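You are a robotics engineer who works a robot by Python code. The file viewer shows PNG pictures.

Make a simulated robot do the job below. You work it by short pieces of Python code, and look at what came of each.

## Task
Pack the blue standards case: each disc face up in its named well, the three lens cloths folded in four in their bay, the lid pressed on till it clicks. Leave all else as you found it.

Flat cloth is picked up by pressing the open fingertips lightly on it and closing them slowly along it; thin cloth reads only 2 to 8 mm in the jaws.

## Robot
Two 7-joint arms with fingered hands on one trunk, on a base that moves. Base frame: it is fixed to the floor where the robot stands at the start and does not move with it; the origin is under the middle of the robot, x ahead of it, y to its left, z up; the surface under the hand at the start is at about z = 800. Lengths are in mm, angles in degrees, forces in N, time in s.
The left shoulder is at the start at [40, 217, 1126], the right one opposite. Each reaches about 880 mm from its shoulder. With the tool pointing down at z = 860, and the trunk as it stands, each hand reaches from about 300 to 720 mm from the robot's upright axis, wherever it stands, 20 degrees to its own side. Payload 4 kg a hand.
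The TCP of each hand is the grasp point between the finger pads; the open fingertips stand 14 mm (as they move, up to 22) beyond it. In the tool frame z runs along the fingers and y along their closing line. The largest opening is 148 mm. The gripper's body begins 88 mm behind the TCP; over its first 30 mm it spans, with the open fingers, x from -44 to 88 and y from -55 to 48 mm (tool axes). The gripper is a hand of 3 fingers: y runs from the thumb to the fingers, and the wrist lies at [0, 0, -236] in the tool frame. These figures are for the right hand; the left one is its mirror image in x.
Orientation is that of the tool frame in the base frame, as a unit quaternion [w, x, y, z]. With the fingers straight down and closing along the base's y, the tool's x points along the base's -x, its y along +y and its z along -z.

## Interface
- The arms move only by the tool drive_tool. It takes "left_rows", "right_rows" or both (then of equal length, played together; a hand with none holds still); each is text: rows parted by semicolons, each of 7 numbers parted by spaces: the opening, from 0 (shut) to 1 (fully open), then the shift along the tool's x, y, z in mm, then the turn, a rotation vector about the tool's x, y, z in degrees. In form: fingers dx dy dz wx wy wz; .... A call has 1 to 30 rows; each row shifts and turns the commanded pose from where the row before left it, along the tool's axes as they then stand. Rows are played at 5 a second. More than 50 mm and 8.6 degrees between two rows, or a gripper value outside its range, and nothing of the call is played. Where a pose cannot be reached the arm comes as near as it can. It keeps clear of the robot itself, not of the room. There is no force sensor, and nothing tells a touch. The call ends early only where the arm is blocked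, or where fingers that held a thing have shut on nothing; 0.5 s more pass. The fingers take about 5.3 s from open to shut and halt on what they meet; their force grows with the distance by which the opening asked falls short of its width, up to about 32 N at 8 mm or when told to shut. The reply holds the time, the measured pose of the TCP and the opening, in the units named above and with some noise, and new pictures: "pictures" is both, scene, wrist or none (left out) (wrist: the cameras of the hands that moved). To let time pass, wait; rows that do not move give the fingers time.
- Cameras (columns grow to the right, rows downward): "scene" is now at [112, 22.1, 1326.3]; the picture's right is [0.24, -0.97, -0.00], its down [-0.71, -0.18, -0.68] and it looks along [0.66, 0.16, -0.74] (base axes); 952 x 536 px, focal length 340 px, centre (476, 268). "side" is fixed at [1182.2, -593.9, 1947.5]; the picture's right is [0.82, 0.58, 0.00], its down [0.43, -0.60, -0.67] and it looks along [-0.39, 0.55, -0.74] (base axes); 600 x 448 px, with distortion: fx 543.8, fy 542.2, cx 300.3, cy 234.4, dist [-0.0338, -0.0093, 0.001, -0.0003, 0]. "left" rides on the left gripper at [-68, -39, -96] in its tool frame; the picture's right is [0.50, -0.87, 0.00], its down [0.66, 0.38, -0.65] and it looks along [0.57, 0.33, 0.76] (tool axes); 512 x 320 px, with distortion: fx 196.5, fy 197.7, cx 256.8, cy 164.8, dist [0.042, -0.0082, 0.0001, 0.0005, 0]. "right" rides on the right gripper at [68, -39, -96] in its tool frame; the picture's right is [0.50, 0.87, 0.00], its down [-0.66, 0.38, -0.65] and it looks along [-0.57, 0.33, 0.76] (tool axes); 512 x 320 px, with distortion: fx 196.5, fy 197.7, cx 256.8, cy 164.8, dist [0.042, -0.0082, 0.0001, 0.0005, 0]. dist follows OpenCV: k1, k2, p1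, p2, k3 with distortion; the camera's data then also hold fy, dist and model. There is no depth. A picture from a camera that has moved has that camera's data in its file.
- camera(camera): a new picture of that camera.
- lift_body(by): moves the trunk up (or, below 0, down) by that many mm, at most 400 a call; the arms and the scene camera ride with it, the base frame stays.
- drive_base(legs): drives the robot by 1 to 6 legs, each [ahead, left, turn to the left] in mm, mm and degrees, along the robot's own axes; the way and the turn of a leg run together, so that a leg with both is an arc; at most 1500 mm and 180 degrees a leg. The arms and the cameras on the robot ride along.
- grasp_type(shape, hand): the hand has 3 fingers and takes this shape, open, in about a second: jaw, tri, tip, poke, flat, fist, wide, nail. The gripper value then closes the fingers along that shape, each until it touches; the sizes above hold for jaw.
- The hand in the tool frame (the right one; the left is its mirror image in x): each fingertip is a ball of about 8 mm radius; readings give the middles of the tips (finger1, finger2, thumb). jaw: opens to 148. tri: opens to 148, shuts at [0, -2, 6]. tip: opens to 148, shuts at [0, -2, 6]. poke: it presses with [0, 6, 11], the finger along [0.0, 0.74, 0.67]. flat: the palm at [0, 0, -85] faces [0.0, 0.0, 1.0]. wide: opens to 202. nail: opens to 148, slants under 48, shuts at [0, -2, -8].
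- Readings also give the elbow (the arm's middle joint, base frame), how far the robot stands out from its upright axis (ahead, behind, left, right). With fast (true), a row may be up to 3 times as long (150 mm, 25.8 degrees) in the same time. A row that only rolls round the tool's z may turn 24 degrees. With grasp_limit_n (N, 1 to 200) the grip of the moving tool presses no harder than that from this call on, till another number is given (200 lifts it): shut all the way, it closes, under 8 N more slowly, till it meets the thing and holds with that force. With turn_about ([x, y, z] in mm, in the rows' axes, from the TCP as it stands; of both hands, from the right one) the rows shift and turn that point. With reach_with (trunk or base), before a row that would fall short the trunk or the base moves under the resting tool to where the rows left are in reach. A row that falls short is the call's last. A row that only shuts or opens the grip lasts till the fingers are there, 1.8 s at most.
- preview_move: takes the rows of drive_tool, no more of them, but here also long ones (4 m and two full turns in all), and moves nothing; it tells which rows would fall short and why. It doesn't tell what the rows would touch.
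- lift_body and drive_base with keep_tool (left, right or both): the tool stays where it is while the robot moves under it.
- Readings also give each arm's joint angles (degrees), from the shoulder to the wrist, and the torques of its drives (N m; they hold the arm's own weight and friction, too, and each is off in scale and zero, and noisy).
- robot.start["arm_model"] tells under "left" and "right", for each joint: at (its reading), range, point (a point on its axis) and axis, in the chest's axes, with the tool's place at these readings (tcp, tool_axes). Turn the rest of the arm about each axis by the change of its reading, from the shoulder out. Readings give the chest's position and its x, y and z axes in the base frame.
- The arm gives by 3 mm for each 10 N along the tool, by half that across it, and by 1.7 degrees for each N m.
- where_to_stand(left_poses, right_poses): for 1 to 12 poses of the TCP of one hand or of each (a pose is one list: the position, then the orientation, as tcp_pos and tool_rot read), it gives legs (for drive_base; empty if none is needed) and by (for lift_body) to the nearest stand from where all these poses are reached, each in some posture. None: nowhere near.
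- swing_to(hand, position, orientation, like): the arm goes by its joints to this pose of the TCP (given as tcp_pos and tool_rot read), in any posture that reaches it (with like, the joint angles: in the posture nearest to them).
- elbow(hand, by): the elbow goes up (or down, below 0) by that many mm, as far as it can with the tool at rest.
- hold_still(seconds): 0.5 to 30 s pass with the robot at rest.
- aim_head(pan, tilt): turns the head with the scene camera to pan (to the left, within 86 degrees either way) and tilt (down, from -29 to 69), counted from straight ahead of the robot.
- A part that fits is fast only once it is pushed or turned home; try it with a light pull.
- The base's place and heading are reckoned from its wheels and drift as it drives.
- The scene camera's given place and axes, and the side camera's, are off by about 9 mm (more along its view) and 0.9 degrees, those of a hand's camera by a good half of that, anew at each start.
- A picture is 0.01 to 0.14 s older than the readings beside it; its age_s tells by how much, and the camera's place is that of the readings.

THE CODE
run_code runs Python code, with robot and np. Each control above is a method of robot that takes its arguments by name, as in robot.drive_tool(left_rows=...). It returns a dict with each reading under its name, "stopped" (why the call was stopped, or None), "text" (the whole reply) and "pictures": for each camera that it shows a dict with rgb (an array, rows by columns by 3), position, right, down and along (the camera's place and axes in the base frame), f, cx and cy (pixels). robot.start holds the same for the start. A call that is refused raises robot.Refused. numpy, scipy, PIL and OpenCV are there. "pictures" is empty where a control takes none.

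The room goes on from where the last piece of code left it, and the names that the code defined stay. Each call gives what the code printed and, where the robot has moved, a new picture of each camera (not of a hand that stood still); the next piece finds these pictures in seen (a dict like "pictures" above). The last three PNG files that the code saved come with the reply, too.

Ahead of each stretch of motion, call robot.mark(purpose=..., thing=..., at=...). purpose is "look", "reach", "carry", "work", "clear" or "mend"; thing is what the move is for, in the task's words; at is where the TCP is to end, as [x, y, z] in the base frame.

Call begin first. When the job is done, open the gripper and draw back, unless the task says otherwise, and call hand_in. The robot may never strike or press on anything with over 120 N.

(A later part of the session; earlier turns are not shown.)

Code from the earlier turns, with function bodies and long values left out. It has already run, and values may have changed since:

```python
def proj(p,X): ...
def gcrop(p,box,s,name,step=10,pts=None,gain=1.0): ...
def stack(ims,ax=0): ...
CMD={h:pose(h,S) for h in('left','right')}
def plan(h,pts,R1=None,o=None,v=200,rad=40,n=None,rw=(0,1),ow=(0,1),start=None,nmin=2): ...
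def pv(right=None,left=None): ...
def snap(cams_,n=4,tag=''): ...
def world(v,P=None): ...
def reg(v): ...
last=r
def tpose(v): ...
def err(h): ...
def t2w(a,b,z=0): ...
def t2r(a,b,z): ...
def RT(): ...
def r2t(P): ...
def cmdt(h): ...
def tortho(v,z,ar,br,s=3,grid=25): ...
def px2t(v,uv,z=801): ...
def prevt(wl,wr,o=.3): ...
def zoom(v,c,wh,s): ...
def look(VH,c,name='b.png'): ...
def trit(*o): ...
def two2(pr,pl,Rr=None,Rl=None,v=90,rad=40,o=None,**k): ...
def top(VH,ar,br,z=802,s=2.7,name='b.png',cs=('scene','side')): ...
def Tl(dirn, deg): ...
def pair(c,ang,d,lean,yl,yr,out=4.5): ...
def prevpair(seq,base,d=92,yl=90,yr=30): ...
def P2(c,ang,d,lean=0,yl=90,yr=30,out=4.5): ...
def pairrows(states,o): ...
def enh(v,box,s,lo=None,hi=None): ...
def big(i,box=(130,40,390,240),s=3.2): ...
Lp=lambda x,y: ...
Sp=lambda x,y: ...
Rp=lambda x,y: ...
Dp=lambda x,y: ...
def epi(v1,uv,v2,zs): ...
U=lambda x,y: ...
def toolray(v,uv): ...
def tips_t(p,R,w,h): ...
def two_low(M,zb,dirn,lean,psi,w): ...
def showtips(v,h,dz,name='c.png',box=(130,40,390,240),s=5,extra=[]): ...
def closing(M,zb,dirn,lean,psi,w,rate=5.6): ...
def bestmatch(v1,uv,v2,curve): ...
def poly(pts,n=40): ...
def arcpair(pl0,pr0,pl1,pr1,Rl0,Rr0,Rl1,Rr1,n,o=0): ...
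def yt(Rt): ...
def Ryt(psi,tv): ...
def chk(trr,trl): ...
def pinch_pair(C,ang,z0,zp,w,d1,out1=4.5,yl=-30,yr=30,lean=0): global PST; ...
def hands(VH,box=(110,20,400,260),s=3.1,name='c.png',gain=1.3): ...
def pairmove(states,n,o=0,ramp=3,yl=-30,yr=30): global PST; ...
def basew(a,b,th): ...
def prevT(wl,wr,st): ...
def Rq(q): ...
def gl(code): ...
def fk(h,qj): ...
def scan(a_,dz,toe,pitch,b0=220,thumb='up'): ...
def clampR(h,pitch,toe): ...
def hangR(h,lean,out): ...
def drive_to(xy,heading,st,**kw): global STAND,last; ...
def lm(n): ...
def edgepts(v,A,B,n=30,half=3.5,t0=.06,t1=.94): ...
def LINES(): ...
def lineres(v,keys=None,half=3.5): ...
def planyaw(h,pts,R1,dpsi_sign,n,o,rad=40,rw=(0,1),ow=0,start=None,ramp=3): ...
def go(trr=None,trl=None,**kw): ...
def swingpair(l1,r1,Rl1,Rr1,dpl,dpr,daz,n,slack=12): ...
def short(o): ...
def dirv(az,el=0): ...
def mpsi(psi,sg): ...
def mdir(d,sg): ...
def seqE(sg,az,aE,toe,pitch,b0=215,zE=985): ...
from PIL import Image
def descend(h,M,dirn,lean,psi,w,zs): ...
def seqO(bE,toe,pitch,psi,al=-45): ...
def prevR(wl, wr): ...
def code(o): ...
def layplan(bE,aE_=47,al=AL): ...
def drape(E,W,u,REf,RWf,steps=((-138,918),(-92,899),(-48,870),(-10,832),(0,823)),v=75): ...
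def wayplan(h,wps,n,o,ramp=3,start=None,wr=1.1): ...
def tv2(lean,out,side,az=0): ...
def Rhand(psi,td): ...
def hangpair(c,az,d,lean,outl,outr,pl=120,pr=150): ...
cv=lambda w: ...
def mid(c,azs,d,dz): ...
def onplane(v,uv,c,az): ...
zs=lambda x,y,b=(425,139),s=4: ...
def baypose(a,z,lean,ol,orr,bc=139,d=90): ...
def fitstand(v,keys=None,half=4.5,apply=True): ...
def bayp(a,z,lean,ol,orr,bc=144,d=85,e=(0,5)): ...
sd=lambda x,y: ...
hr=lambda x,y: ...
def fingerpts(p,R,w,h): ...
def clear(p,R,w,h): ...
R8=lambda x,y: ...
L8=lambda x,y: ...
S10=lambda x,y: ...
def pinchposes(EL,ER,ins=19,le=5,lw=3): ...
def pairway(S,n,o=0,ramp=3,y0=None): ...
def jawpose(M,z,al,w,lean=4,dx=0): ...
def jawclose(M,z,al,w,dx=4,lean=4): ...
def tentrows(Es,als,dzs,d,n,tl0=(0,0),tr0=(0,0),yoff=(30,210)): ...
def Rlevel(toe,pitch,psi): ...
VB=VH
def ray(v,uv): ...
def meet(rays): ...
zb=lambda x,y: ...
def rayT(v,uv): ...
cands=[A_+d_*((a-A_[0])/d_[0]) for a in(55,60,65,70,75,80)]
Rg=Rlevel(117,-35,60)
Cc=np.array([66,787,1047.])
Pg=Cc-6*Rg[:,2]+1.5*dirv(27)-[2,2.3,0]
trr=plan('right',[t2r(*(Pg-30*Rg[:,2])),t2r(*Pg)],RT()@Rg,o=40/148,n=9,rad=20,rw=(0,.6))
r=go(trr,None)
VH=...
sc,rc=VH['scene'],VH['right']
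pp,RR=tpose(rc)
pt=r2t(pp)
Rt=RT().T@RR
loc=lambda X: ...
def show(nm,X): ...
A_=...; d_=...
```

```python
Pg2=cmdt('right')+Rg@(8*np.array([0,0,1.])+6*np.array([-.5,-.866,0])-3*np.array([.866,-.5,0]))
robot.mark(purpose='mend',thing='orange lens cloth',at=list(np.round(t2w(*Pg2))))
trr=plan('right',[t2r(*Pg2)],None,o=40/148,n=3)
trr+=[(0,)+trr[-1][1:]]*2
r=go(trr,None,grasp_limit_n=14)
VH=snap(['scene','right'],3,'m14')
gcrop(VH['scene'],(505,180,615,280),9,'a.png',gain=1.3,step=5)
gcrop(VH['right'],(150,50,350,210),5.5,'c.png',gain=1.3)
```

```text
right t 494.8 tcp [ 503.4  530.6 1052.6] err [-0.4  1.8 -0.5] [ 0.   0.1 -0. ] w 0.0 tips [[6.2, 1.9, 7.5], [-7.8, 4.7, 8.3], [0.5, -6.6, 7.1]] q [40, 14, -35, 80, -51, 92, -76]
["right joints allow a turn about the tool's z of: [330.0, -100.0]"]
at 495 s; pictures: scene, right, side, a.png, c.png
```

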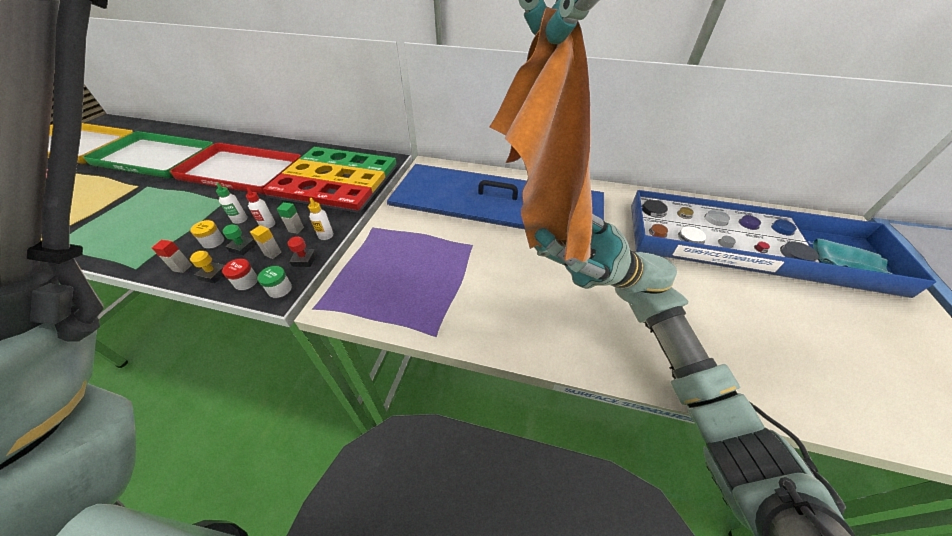

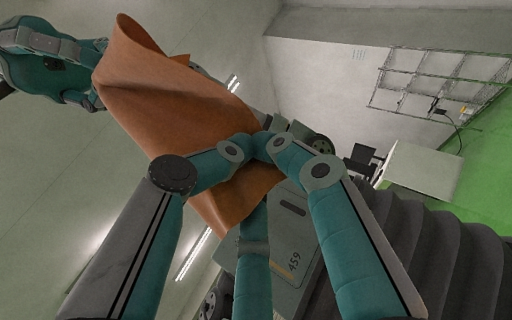

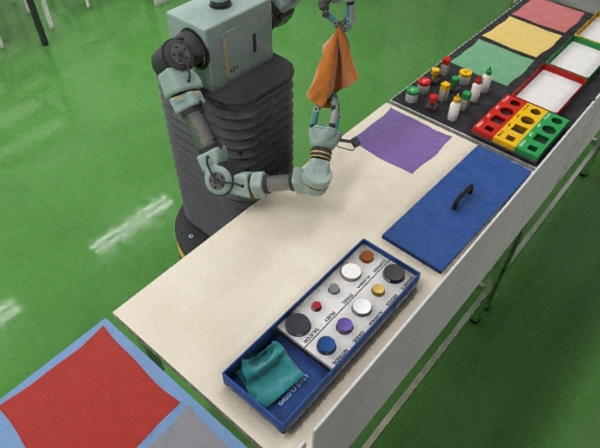

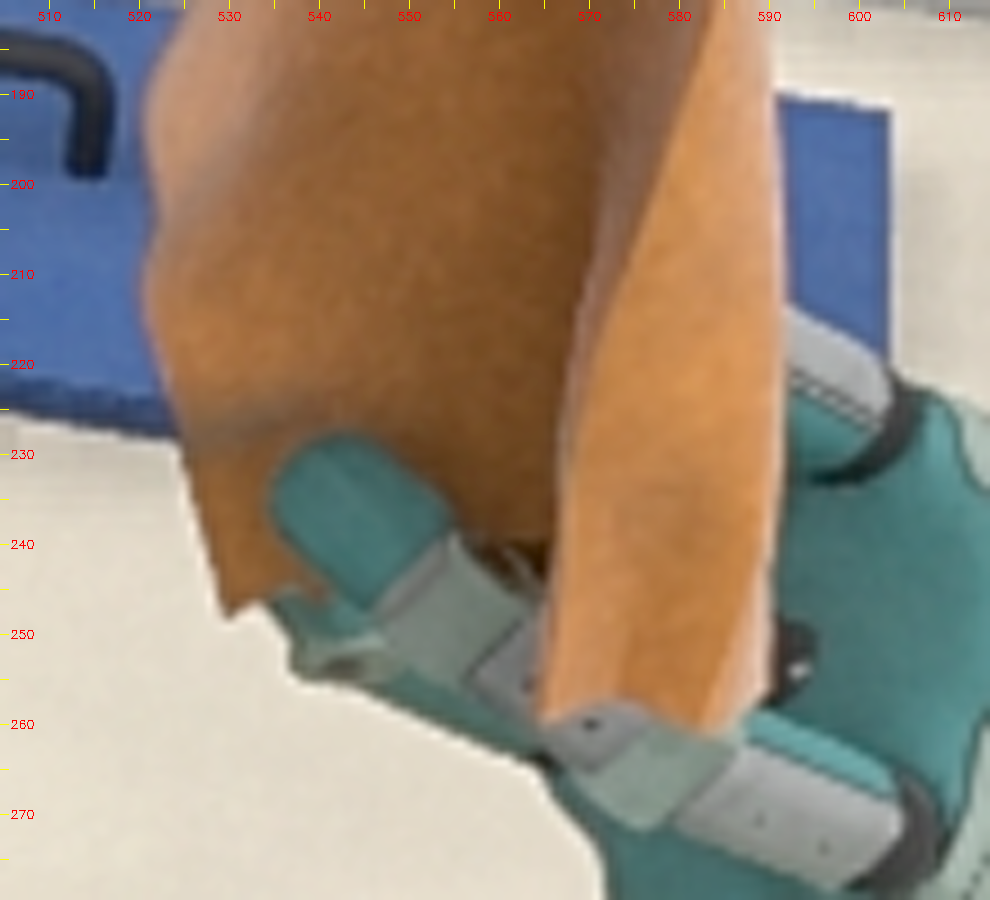

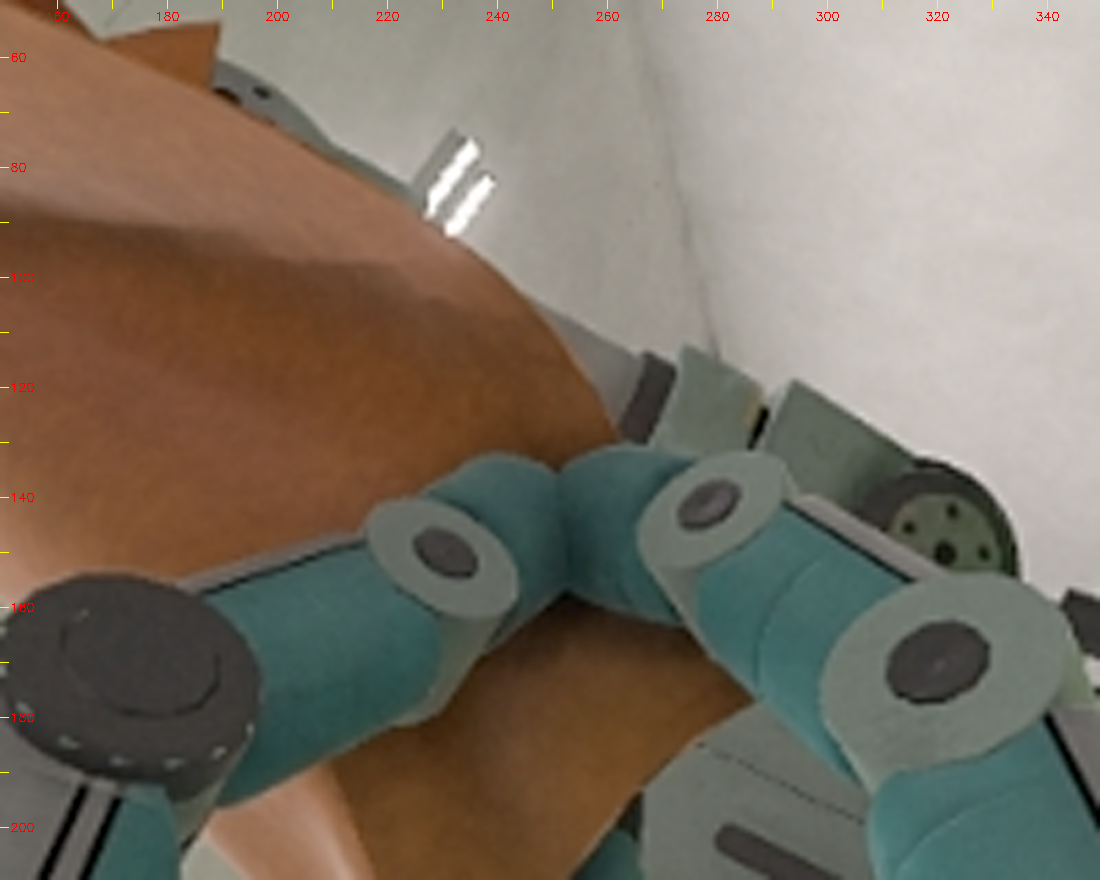

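```python
def lv(toe,pitch,psi): return toe+psi,(toe+180,90-pitch)
S=[((np.array([80,880,1205.]),-40,(90,0)),(np.array([75,760,1068.]),)+lv(108,-10,60)),
   ((np.array([100,915,1080.]),-20,(90,22)),(np.array([95,725,1082.]),)+lv(98,20,60)),
   ((np.array([115,865,960.]),5,(90,42)),(np.array([115,705,1088.]),)+lv(92,43,60)),
   ((np.array([122,790,900.]),20,(90,52)),(np.array([125,700,1090.]),)+lv(90,55,60))]
robot.mark(purpose='mend',thing='orange lens cloth',at=list(np.round(t2w(125,700,1090))))
trr,trl=pairway(S,27); chk(trr,trl)
Rw=Rlevel(-90,15,120)
t_=pv(trr,trl); print(t_)
print(code(prevt([cv(s[0]) for s in S]+[((120,850,975),Rw),((120,750,975),Rw)],[cv(s[1]) for s in S]+[cv(S[-1][1])]*2)))
```

```text
right max step 6.5 max turn 5.3 27
left max step 19.5 max turn 4.7 27
dist [214. 208. 201. 194. 189. 184. 180. 177. 176. 177. 180. 184. 188. 192. 194. 196. 198. 199. 201. 204. 206. 207. 208. 209. 209. 210. 210.]
every row is in reach
ok
at 495 s; pictures: scene, side
```

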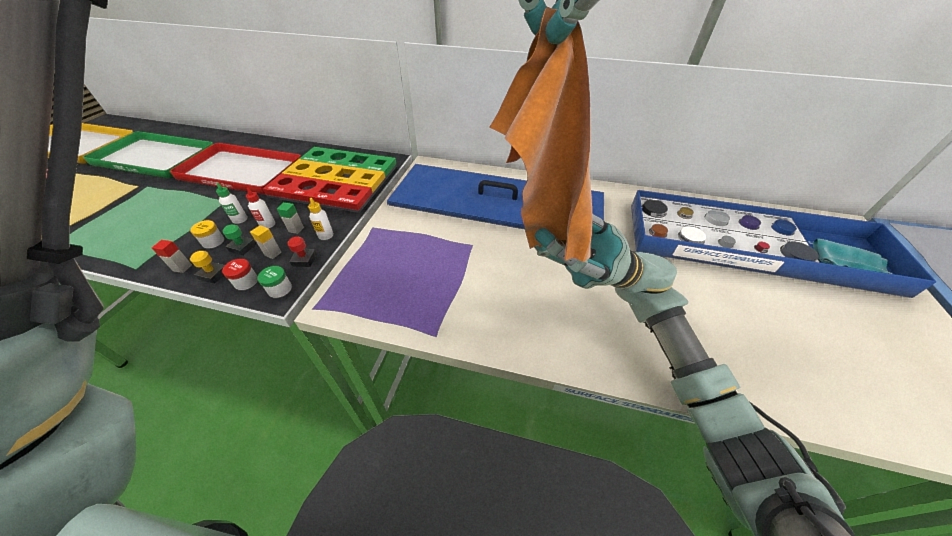

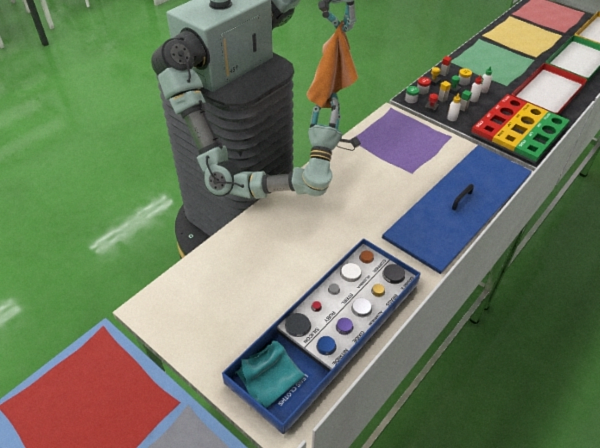

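```python
r=go(trr,trl)
print(r['right_elbow'],r['left_elbow'])
VH=snap(['scene','side','left','right'],4,'m15')
look(VH,(120,740,980)); hands(VH)
```

```text
right t 502.9 tcp [ 557.1  443.  1089.7] err [-0.4  2.  -0.3] [0.1 0.  0.1] w 0.0 tips [[6.2, 1.9, 7.5], [-8.3, 6.2, 8.0], [-0.1, -5.9, 6.7]] q [96, 36, -68, 92, -98, 102, -30]
left t 502.9 tcp [562.3 530.8 900. ] err [-0.5 -0.1  0. ] [-0.1 -0.2 -0.1] w 0.8 tips [[-6.6, 5.7, 6.3], [4.2, 5.0, 5.9], [0.3, -9.3, 5.4]] q [81, 40, -90, 99, -76, 50, -40]
["left joints allow a turn about the tool's z of: [130.0, -280.0]", "right joints allow a turn about the tool's z of: [230.0, -140.0]"]
[366.0, 125.0, 1165.0] [432.0, 956.0, 1074.0]
scene box (446, 149) s 4
side box (262, 54) s 5
at 503 s; pictures: scene, right, left, side, b.png, c.png
```

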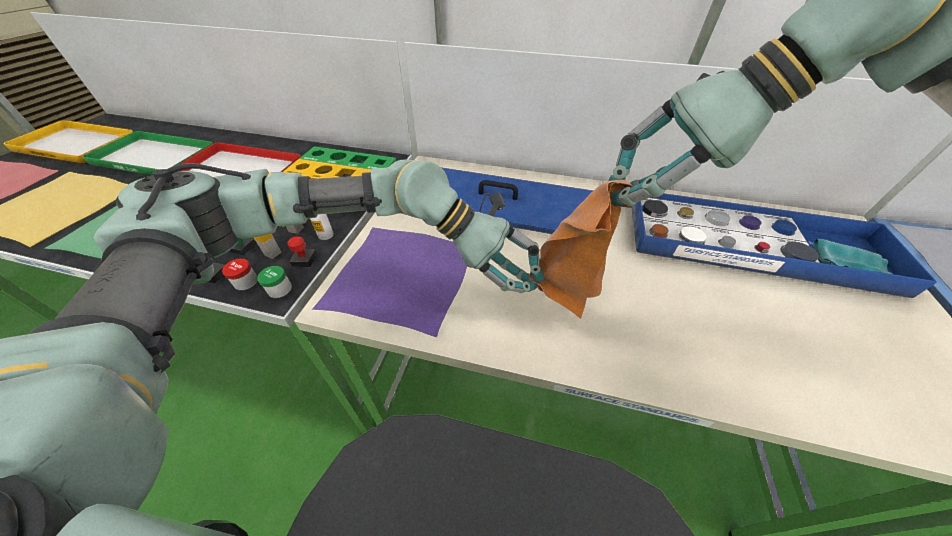

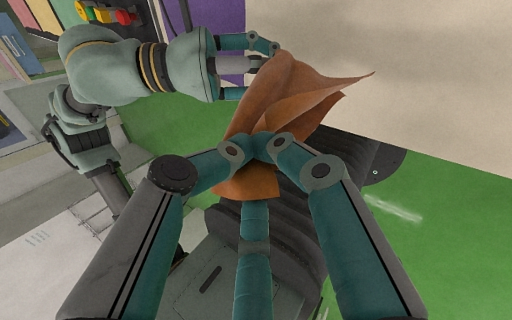

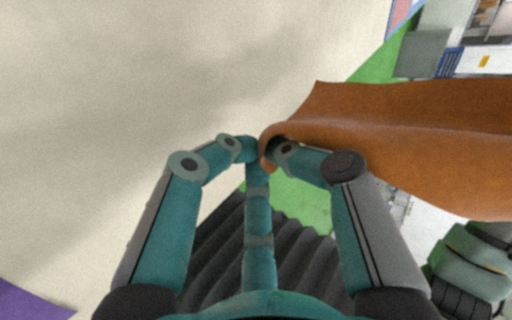

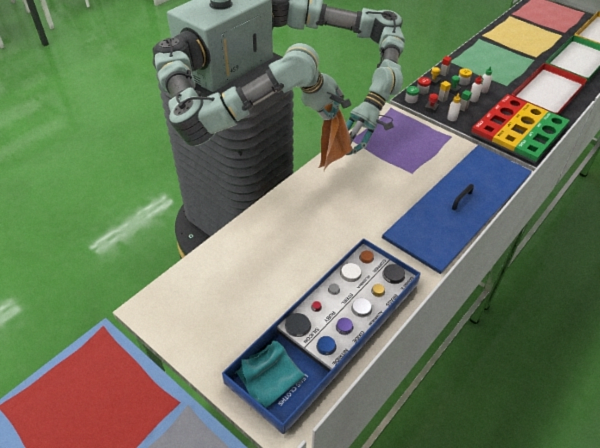

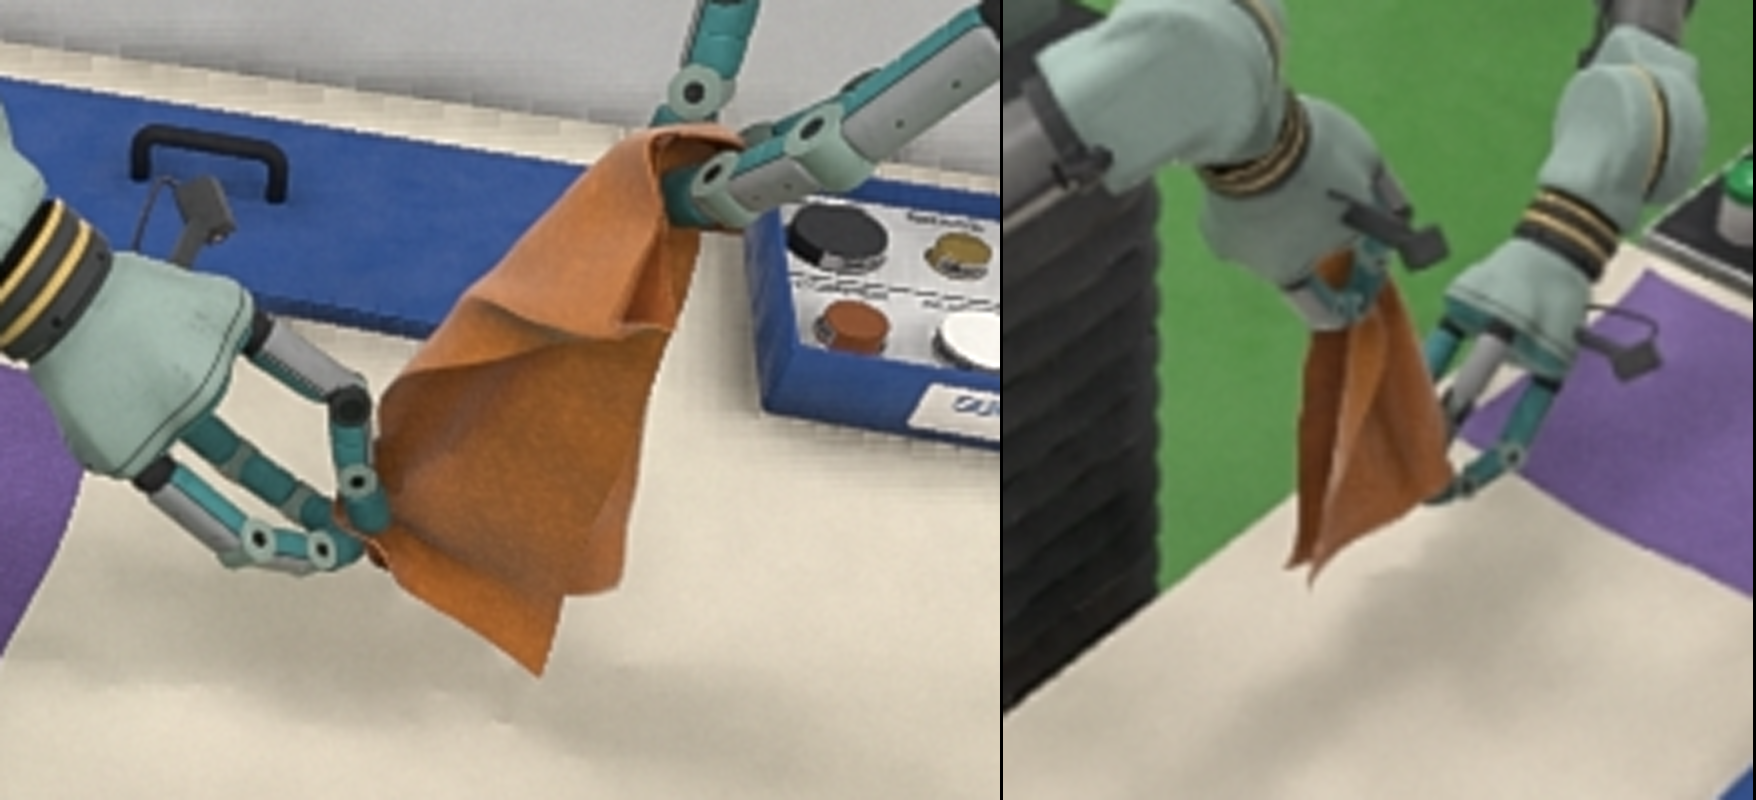

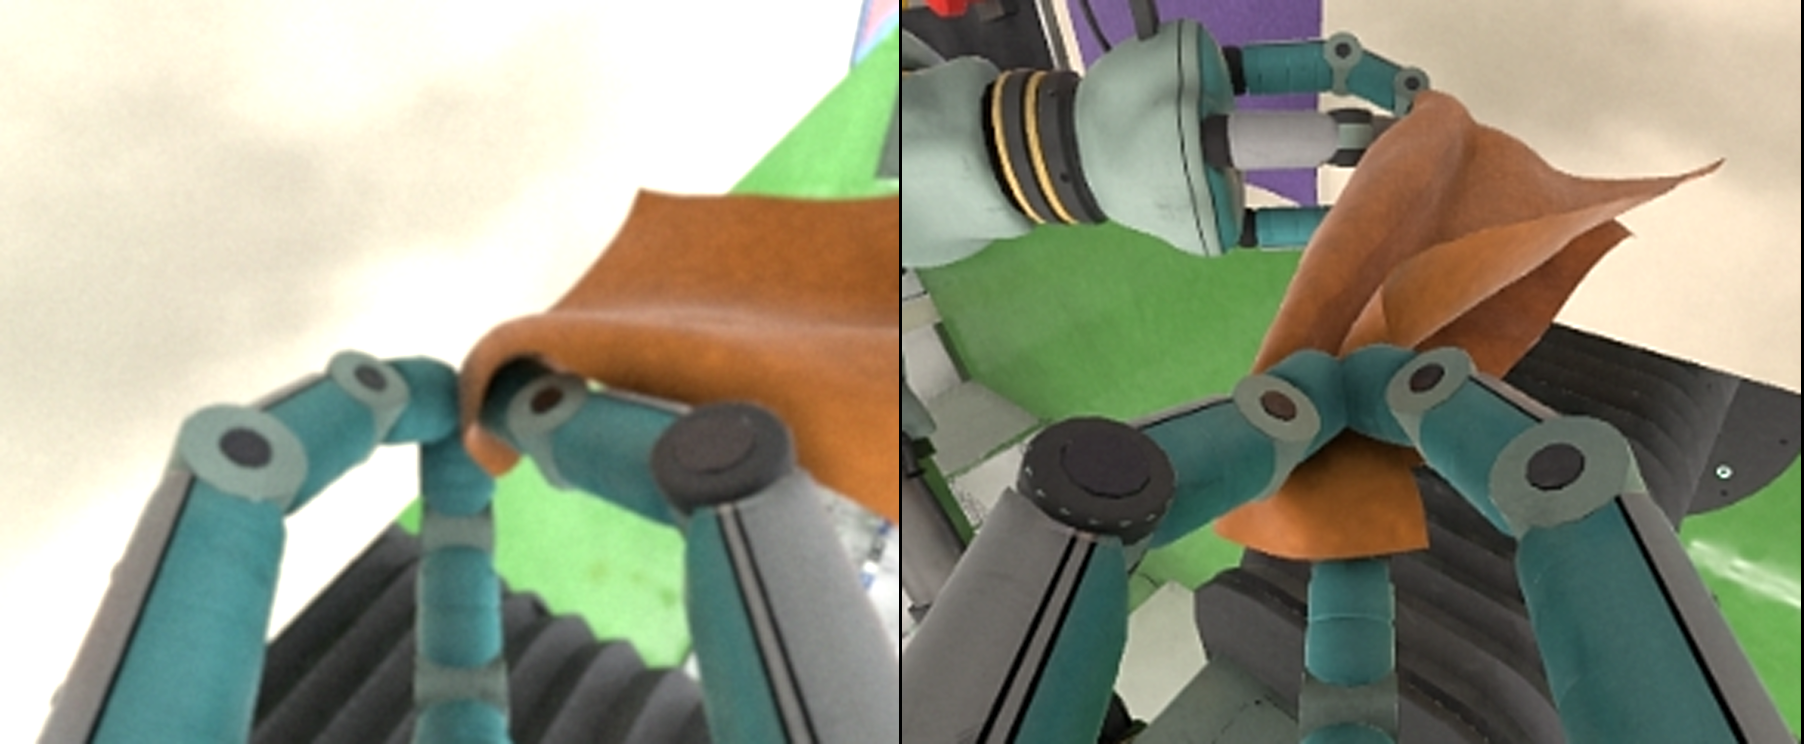

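```python
import time
VH=snap(['scene','side','left','right'],4,'n1')
Image.fromarray(stack([VH['scene']['rgb'],VH['side']['rgb']],1)).save('a.png')
hands(VH,(0,0,512,320),1.8)
```

```text
at 503 s; pictures: a.png, c.png
```

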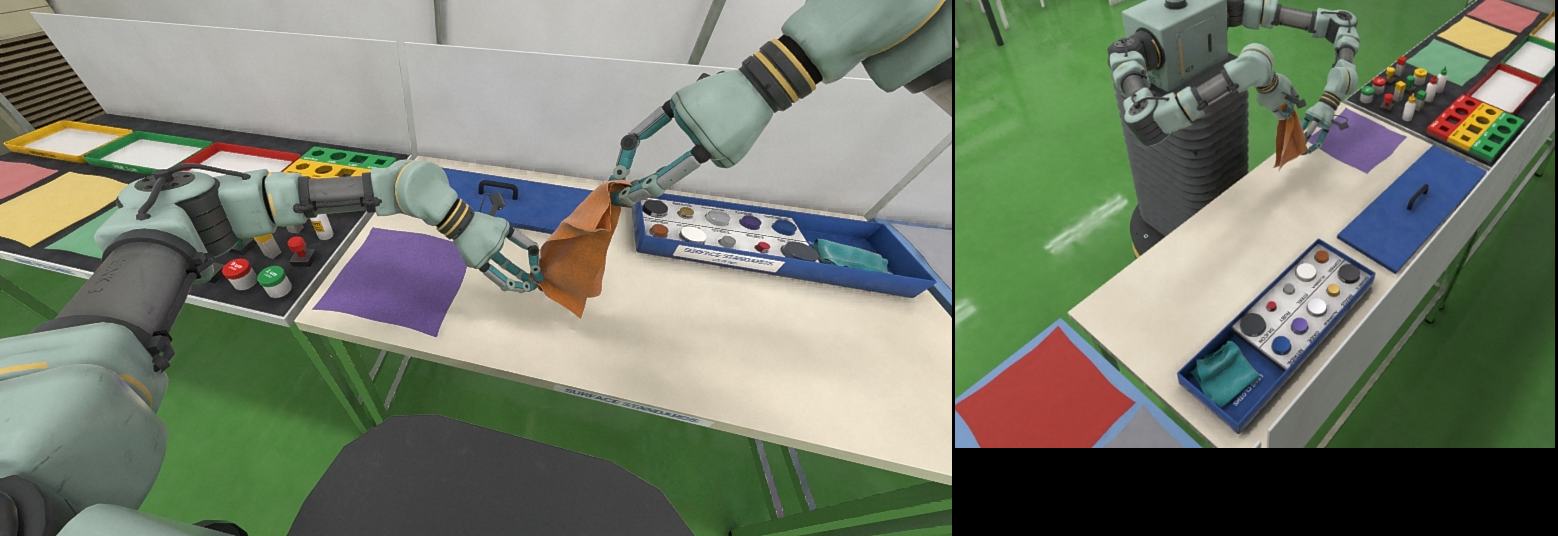

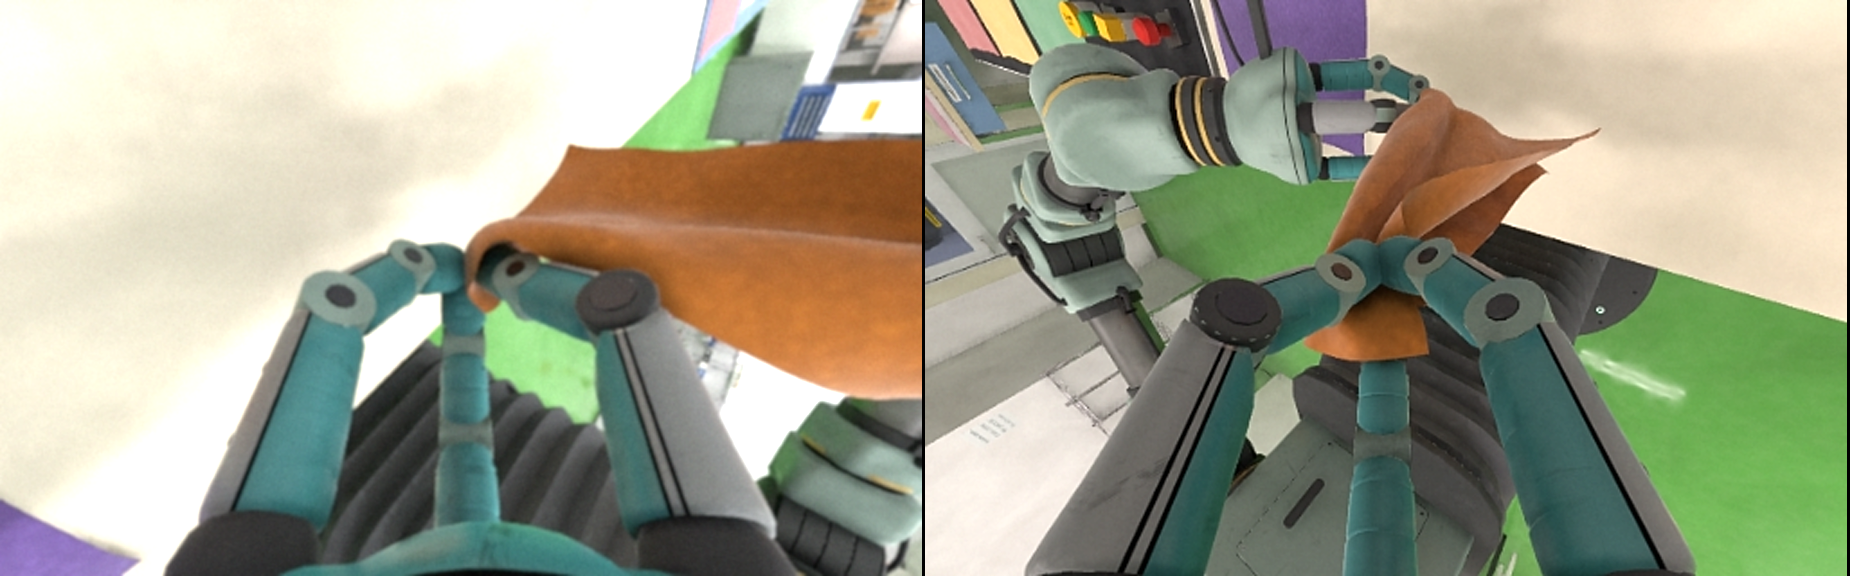

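```python
gcrop(VH['scene'],(500,160,680,330),6,'a.png',gain=1.2)
gcrop(VH['side'],(300,85,390,185),9,'b.png',gain=1.2)
gcrop(VH['right'],(200,30,400,220),5,'c.png',gain=1.2)
print(cmdt('left'),cmdt('right'),last['text'][:1500])
```

```text
[122. 790. 900.] [ 125.  700. 1090.] time: 502.9
left_tcp_pos: [562.3, 530.8, 900.0]
left_tool_rot: [-0.095, -0.114, 0.891, -0.429]
left_grip_width: 0.8
left_shape: jaw
left_fingertips: [[-6.6, 5.7, 6.3], [4.2, 5.0, 5.9], [0.3, -9.3, 5.4]]
left_joint angles: [80.7, 39.8, -89.8, 99.4, -76.2, 49.8, -39.9]
left_joint torques: [18.06, 0.75, 6.73, -0.27, 0.15, -0.44, -0.01]
left_elbow: [432.0, 956.0, 1074.0]
right_tcp_pos: [557.1, 443.0, 1089.7]
right_tool_rot: [-0.294, 0.909, -0.288, -0.065]
right_grip_width: 0.0
right_shape: jaw
right_fingertips: [[6.2, 1.9, 7.5], [-8.3, 6.2, 8.0], [-0.1, -5.9, 6.7]]
right_joint angles: [95.8, 35.6, -67.9, 92.4, -98.0, 101.6, -29.9]
right_joint torques: [16.99, -0.59, 5.52, -1.24, 0.03, -0.35, 0.2]
right_elbow: [366.0, 125.0, 1165.0]
left joints allow a turn about the tool's z of: [130.0, -280.0]
right joints allow a turn about the tool's z of: [230.0, -140.0]
trunk travel left (down, up): [-292.0, 214.0]
robot x, y, heading: [53.8, 562.4, -5.6]
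stands out: [620.0, 280.0, 490.0, 480.0]
chest position: [62.0, 563.1, 1121.3]
chest axes: [[0.9953, -0.0966, -0.0049], [0.0966, 0.9953, 0.0], [0.0049, -0.0005, 1.0]]
head pan, tilt: [13.9, 47.0]
at 503 s; pictures: a.png, b.png, c.png
```

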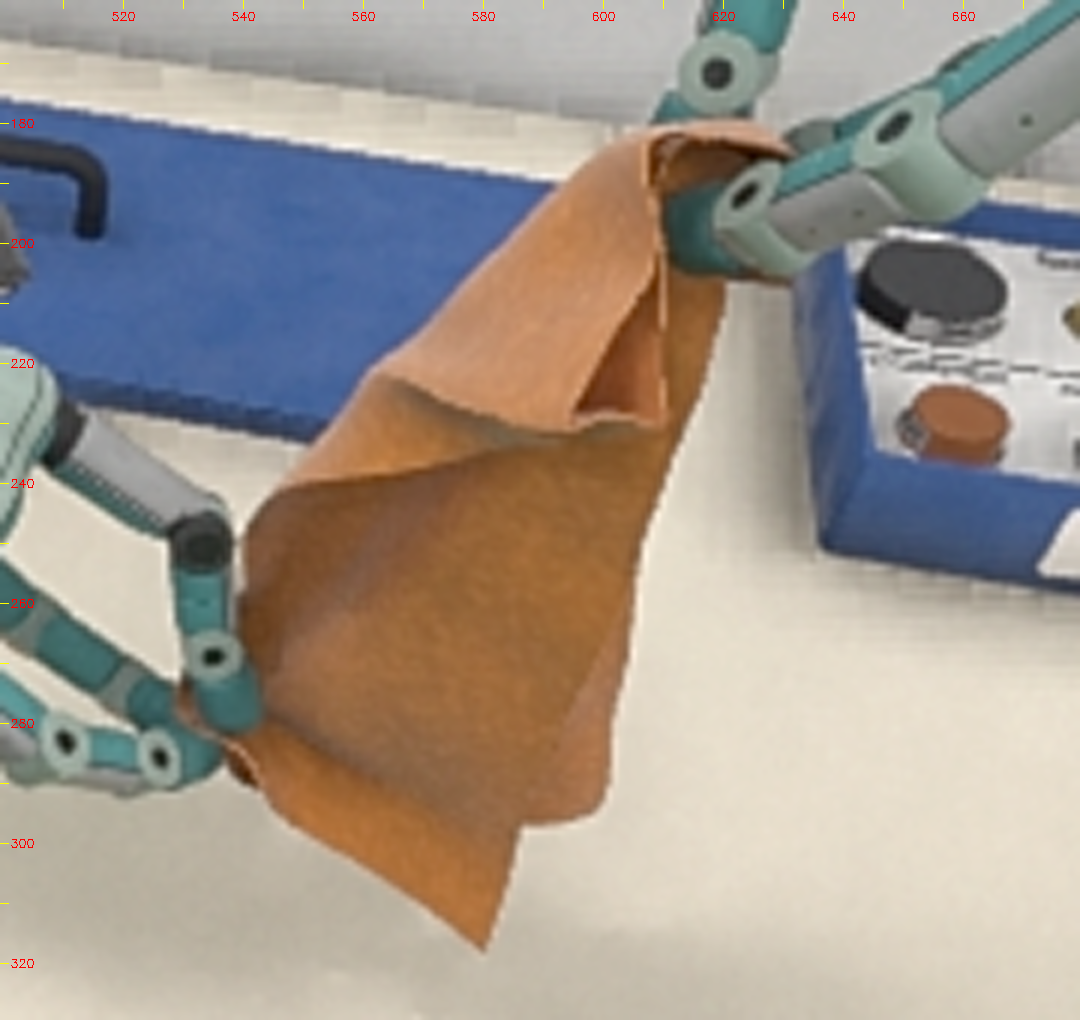

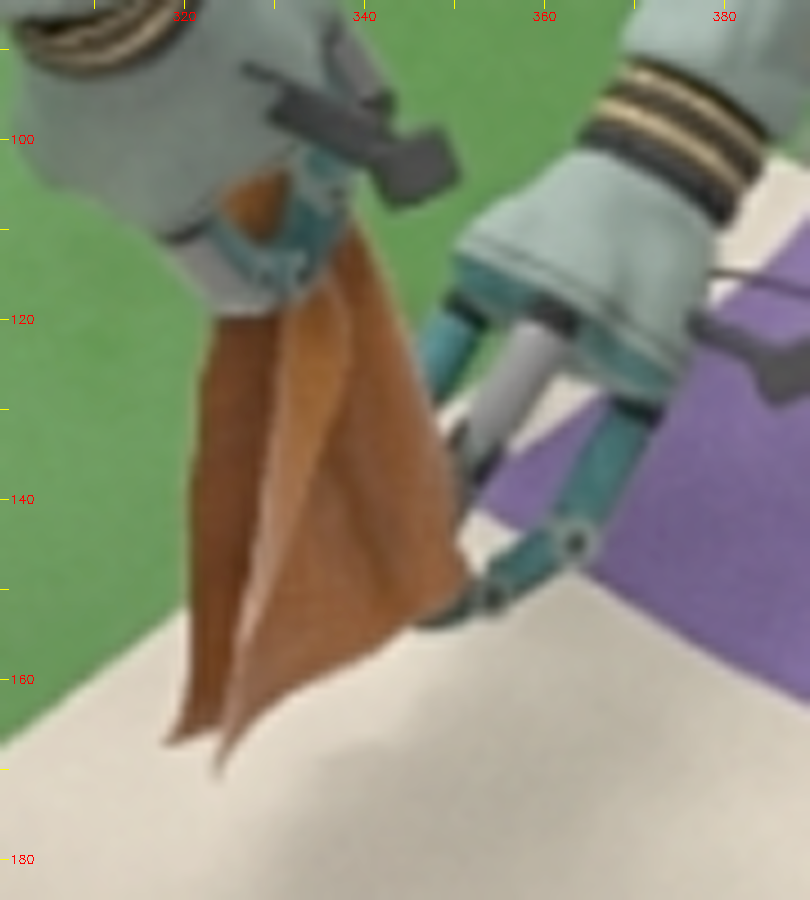

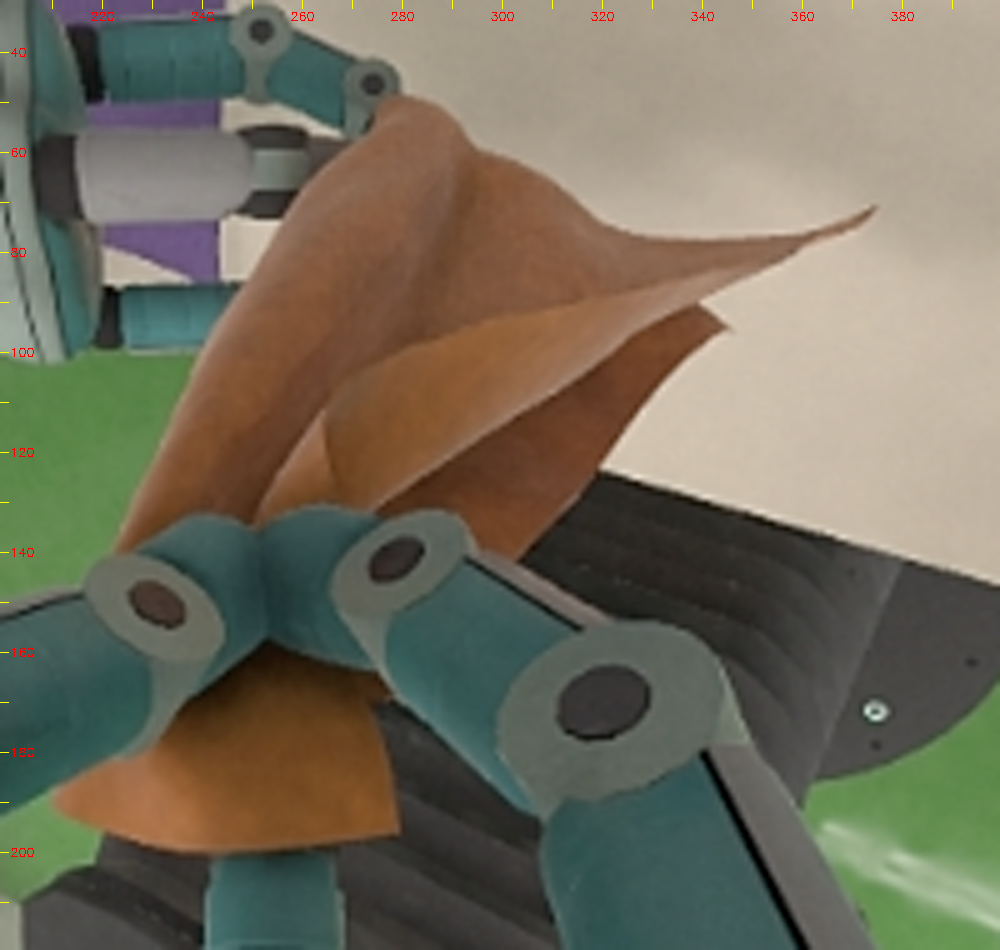

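```python
o=42/148
p0,R0=CMD['left']
trl=[(o,p0,R0)]*2+wayplan('left',[((122,822,915),22,(90,58)),((120,850,965),30,(90,75))],10,o)
chk(None,trl)
robot.mark(purpose='clear',thing='orange lens cloth',at=[float(x) for x in trl[-1][1]])
r=go(None,trl)
VH=snap(['scene','side','left','right'],4,'n2')
gcrop(VH['scene'],(480,160,680,340),5,'a.png',gain=1.2)
gcrop(VH['side'],(290,75,400,195),8,'b.png',gain=1.2)
hands(VH,(0,0,512,320),1.8)
```

```text
left max step 12.6 max turn 4.1 12
left t 506.9 tcp [565.6 591.6 964.7] err [-0.7  0.7 -0.3] [-0.2  0.2 -0.2] w 41.4 tips [[-25.3, 15.8, 6.1], [24.6, 13.7, 5.8], [-0.6, -29.2, 5.1]] q [68, 50, -74, 97, -50, 55, -60]
["left joints allow a turn about the tool's z of: [120.0, -290.0]"]
at 507 s; pictures: scene, left, side, a.png, b.png, c.png
```

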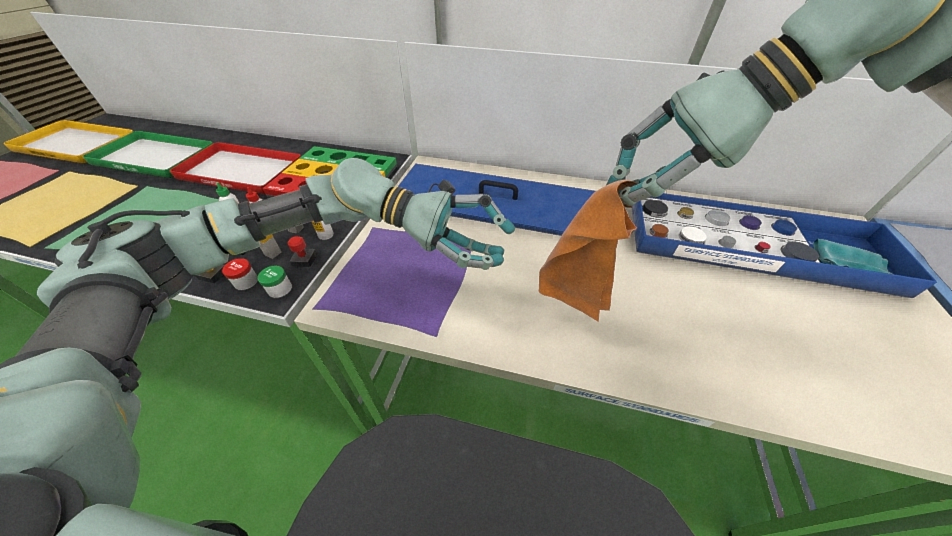

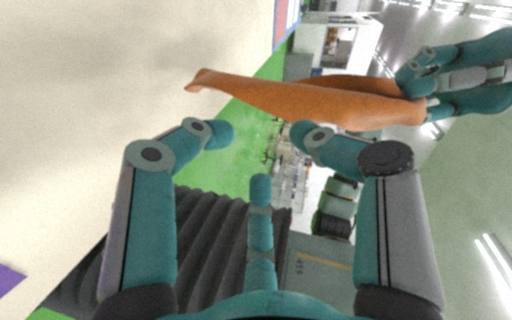

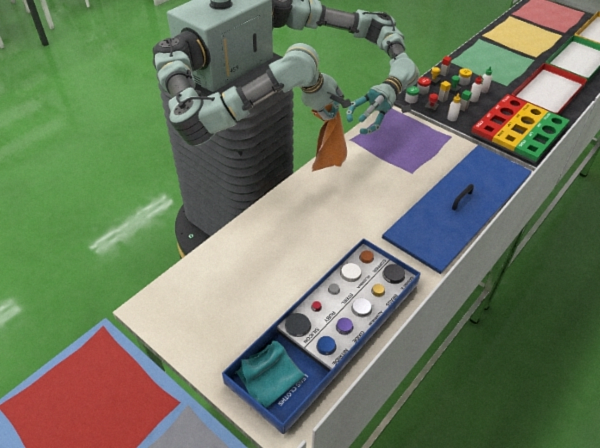

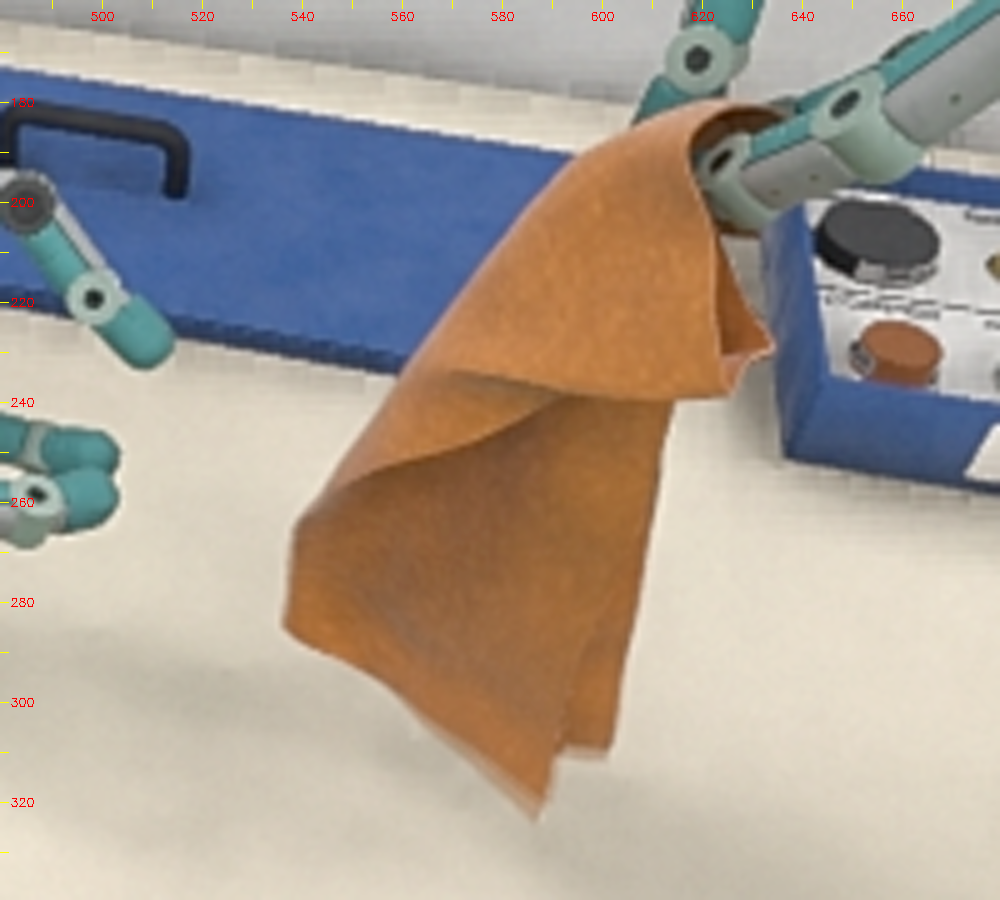

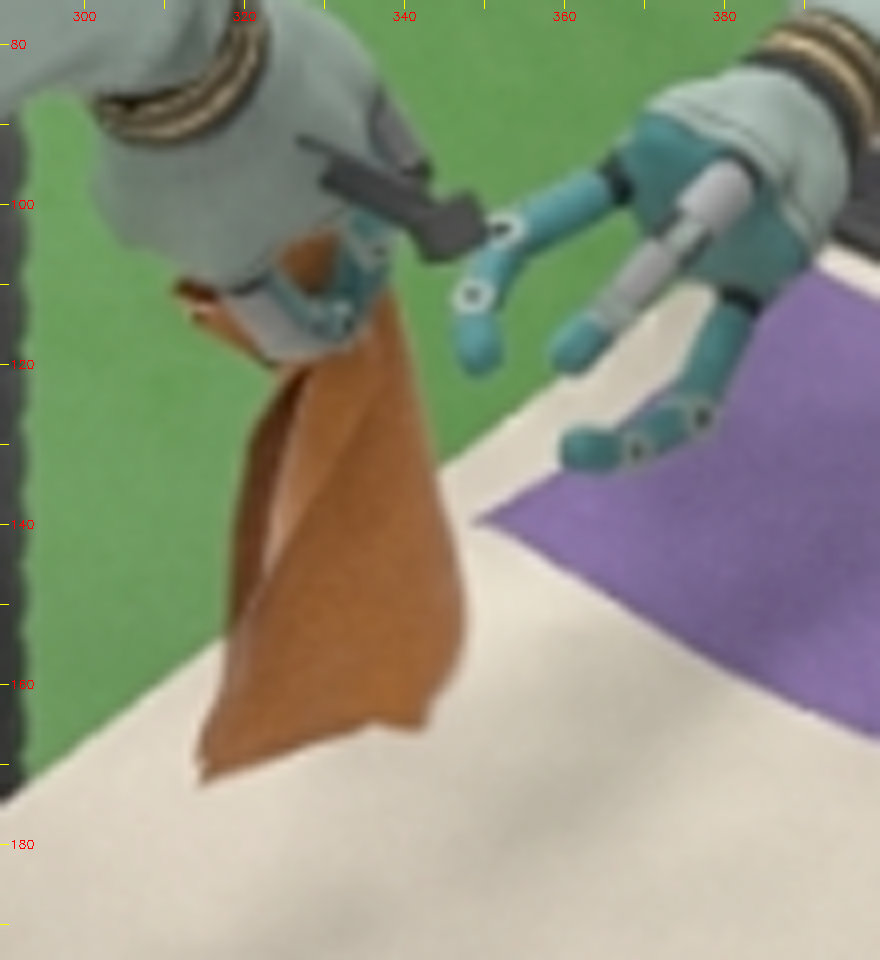

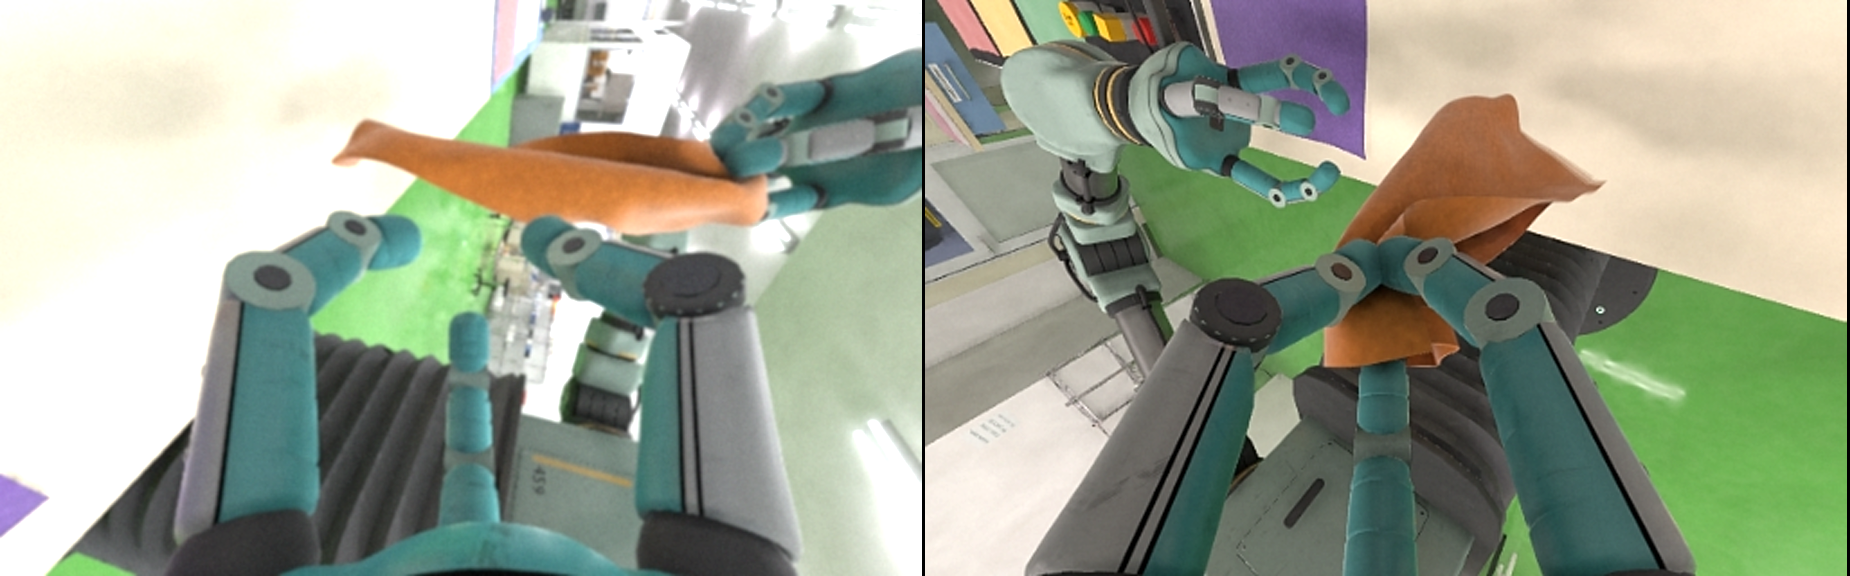

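```python
gcrop(VH['right'],(200,40,400,230),5,'c.png',gain=1.3)
gcrop(VH['side'],(300,95,350,135),20,'b.png',gain=1.2,step=5)
gcrop(VH['left'],(170,40,480,160),4,'a.png',gain=1.0)
print(trit((VH['scene'],(634,229)),(VH['side'],(311.5,110.5))))
print(trit((VH['scene'],(625,239)),(VH['side'],(313.5,114))))
print(trit((VH['scene'],(587,323)),(VH['side'],(314.5,172))))
print(trit((VH['scene'],(537,285)),(VH['side'],(342,165.5))))
```

```text
(array([  70.6,  684.5, 1069.5]), np.float64(0.7))
(array([  71. ,  690.7, 1054. ]), np.float64(0.4))
(array([ 86.5, 686.8, 854.8]), np.float64(0.5))
(array([135.7, 770.1, 860.2]), np.float64(4.6))
at 507 s; pictures: c.png, b.png, a.png
```

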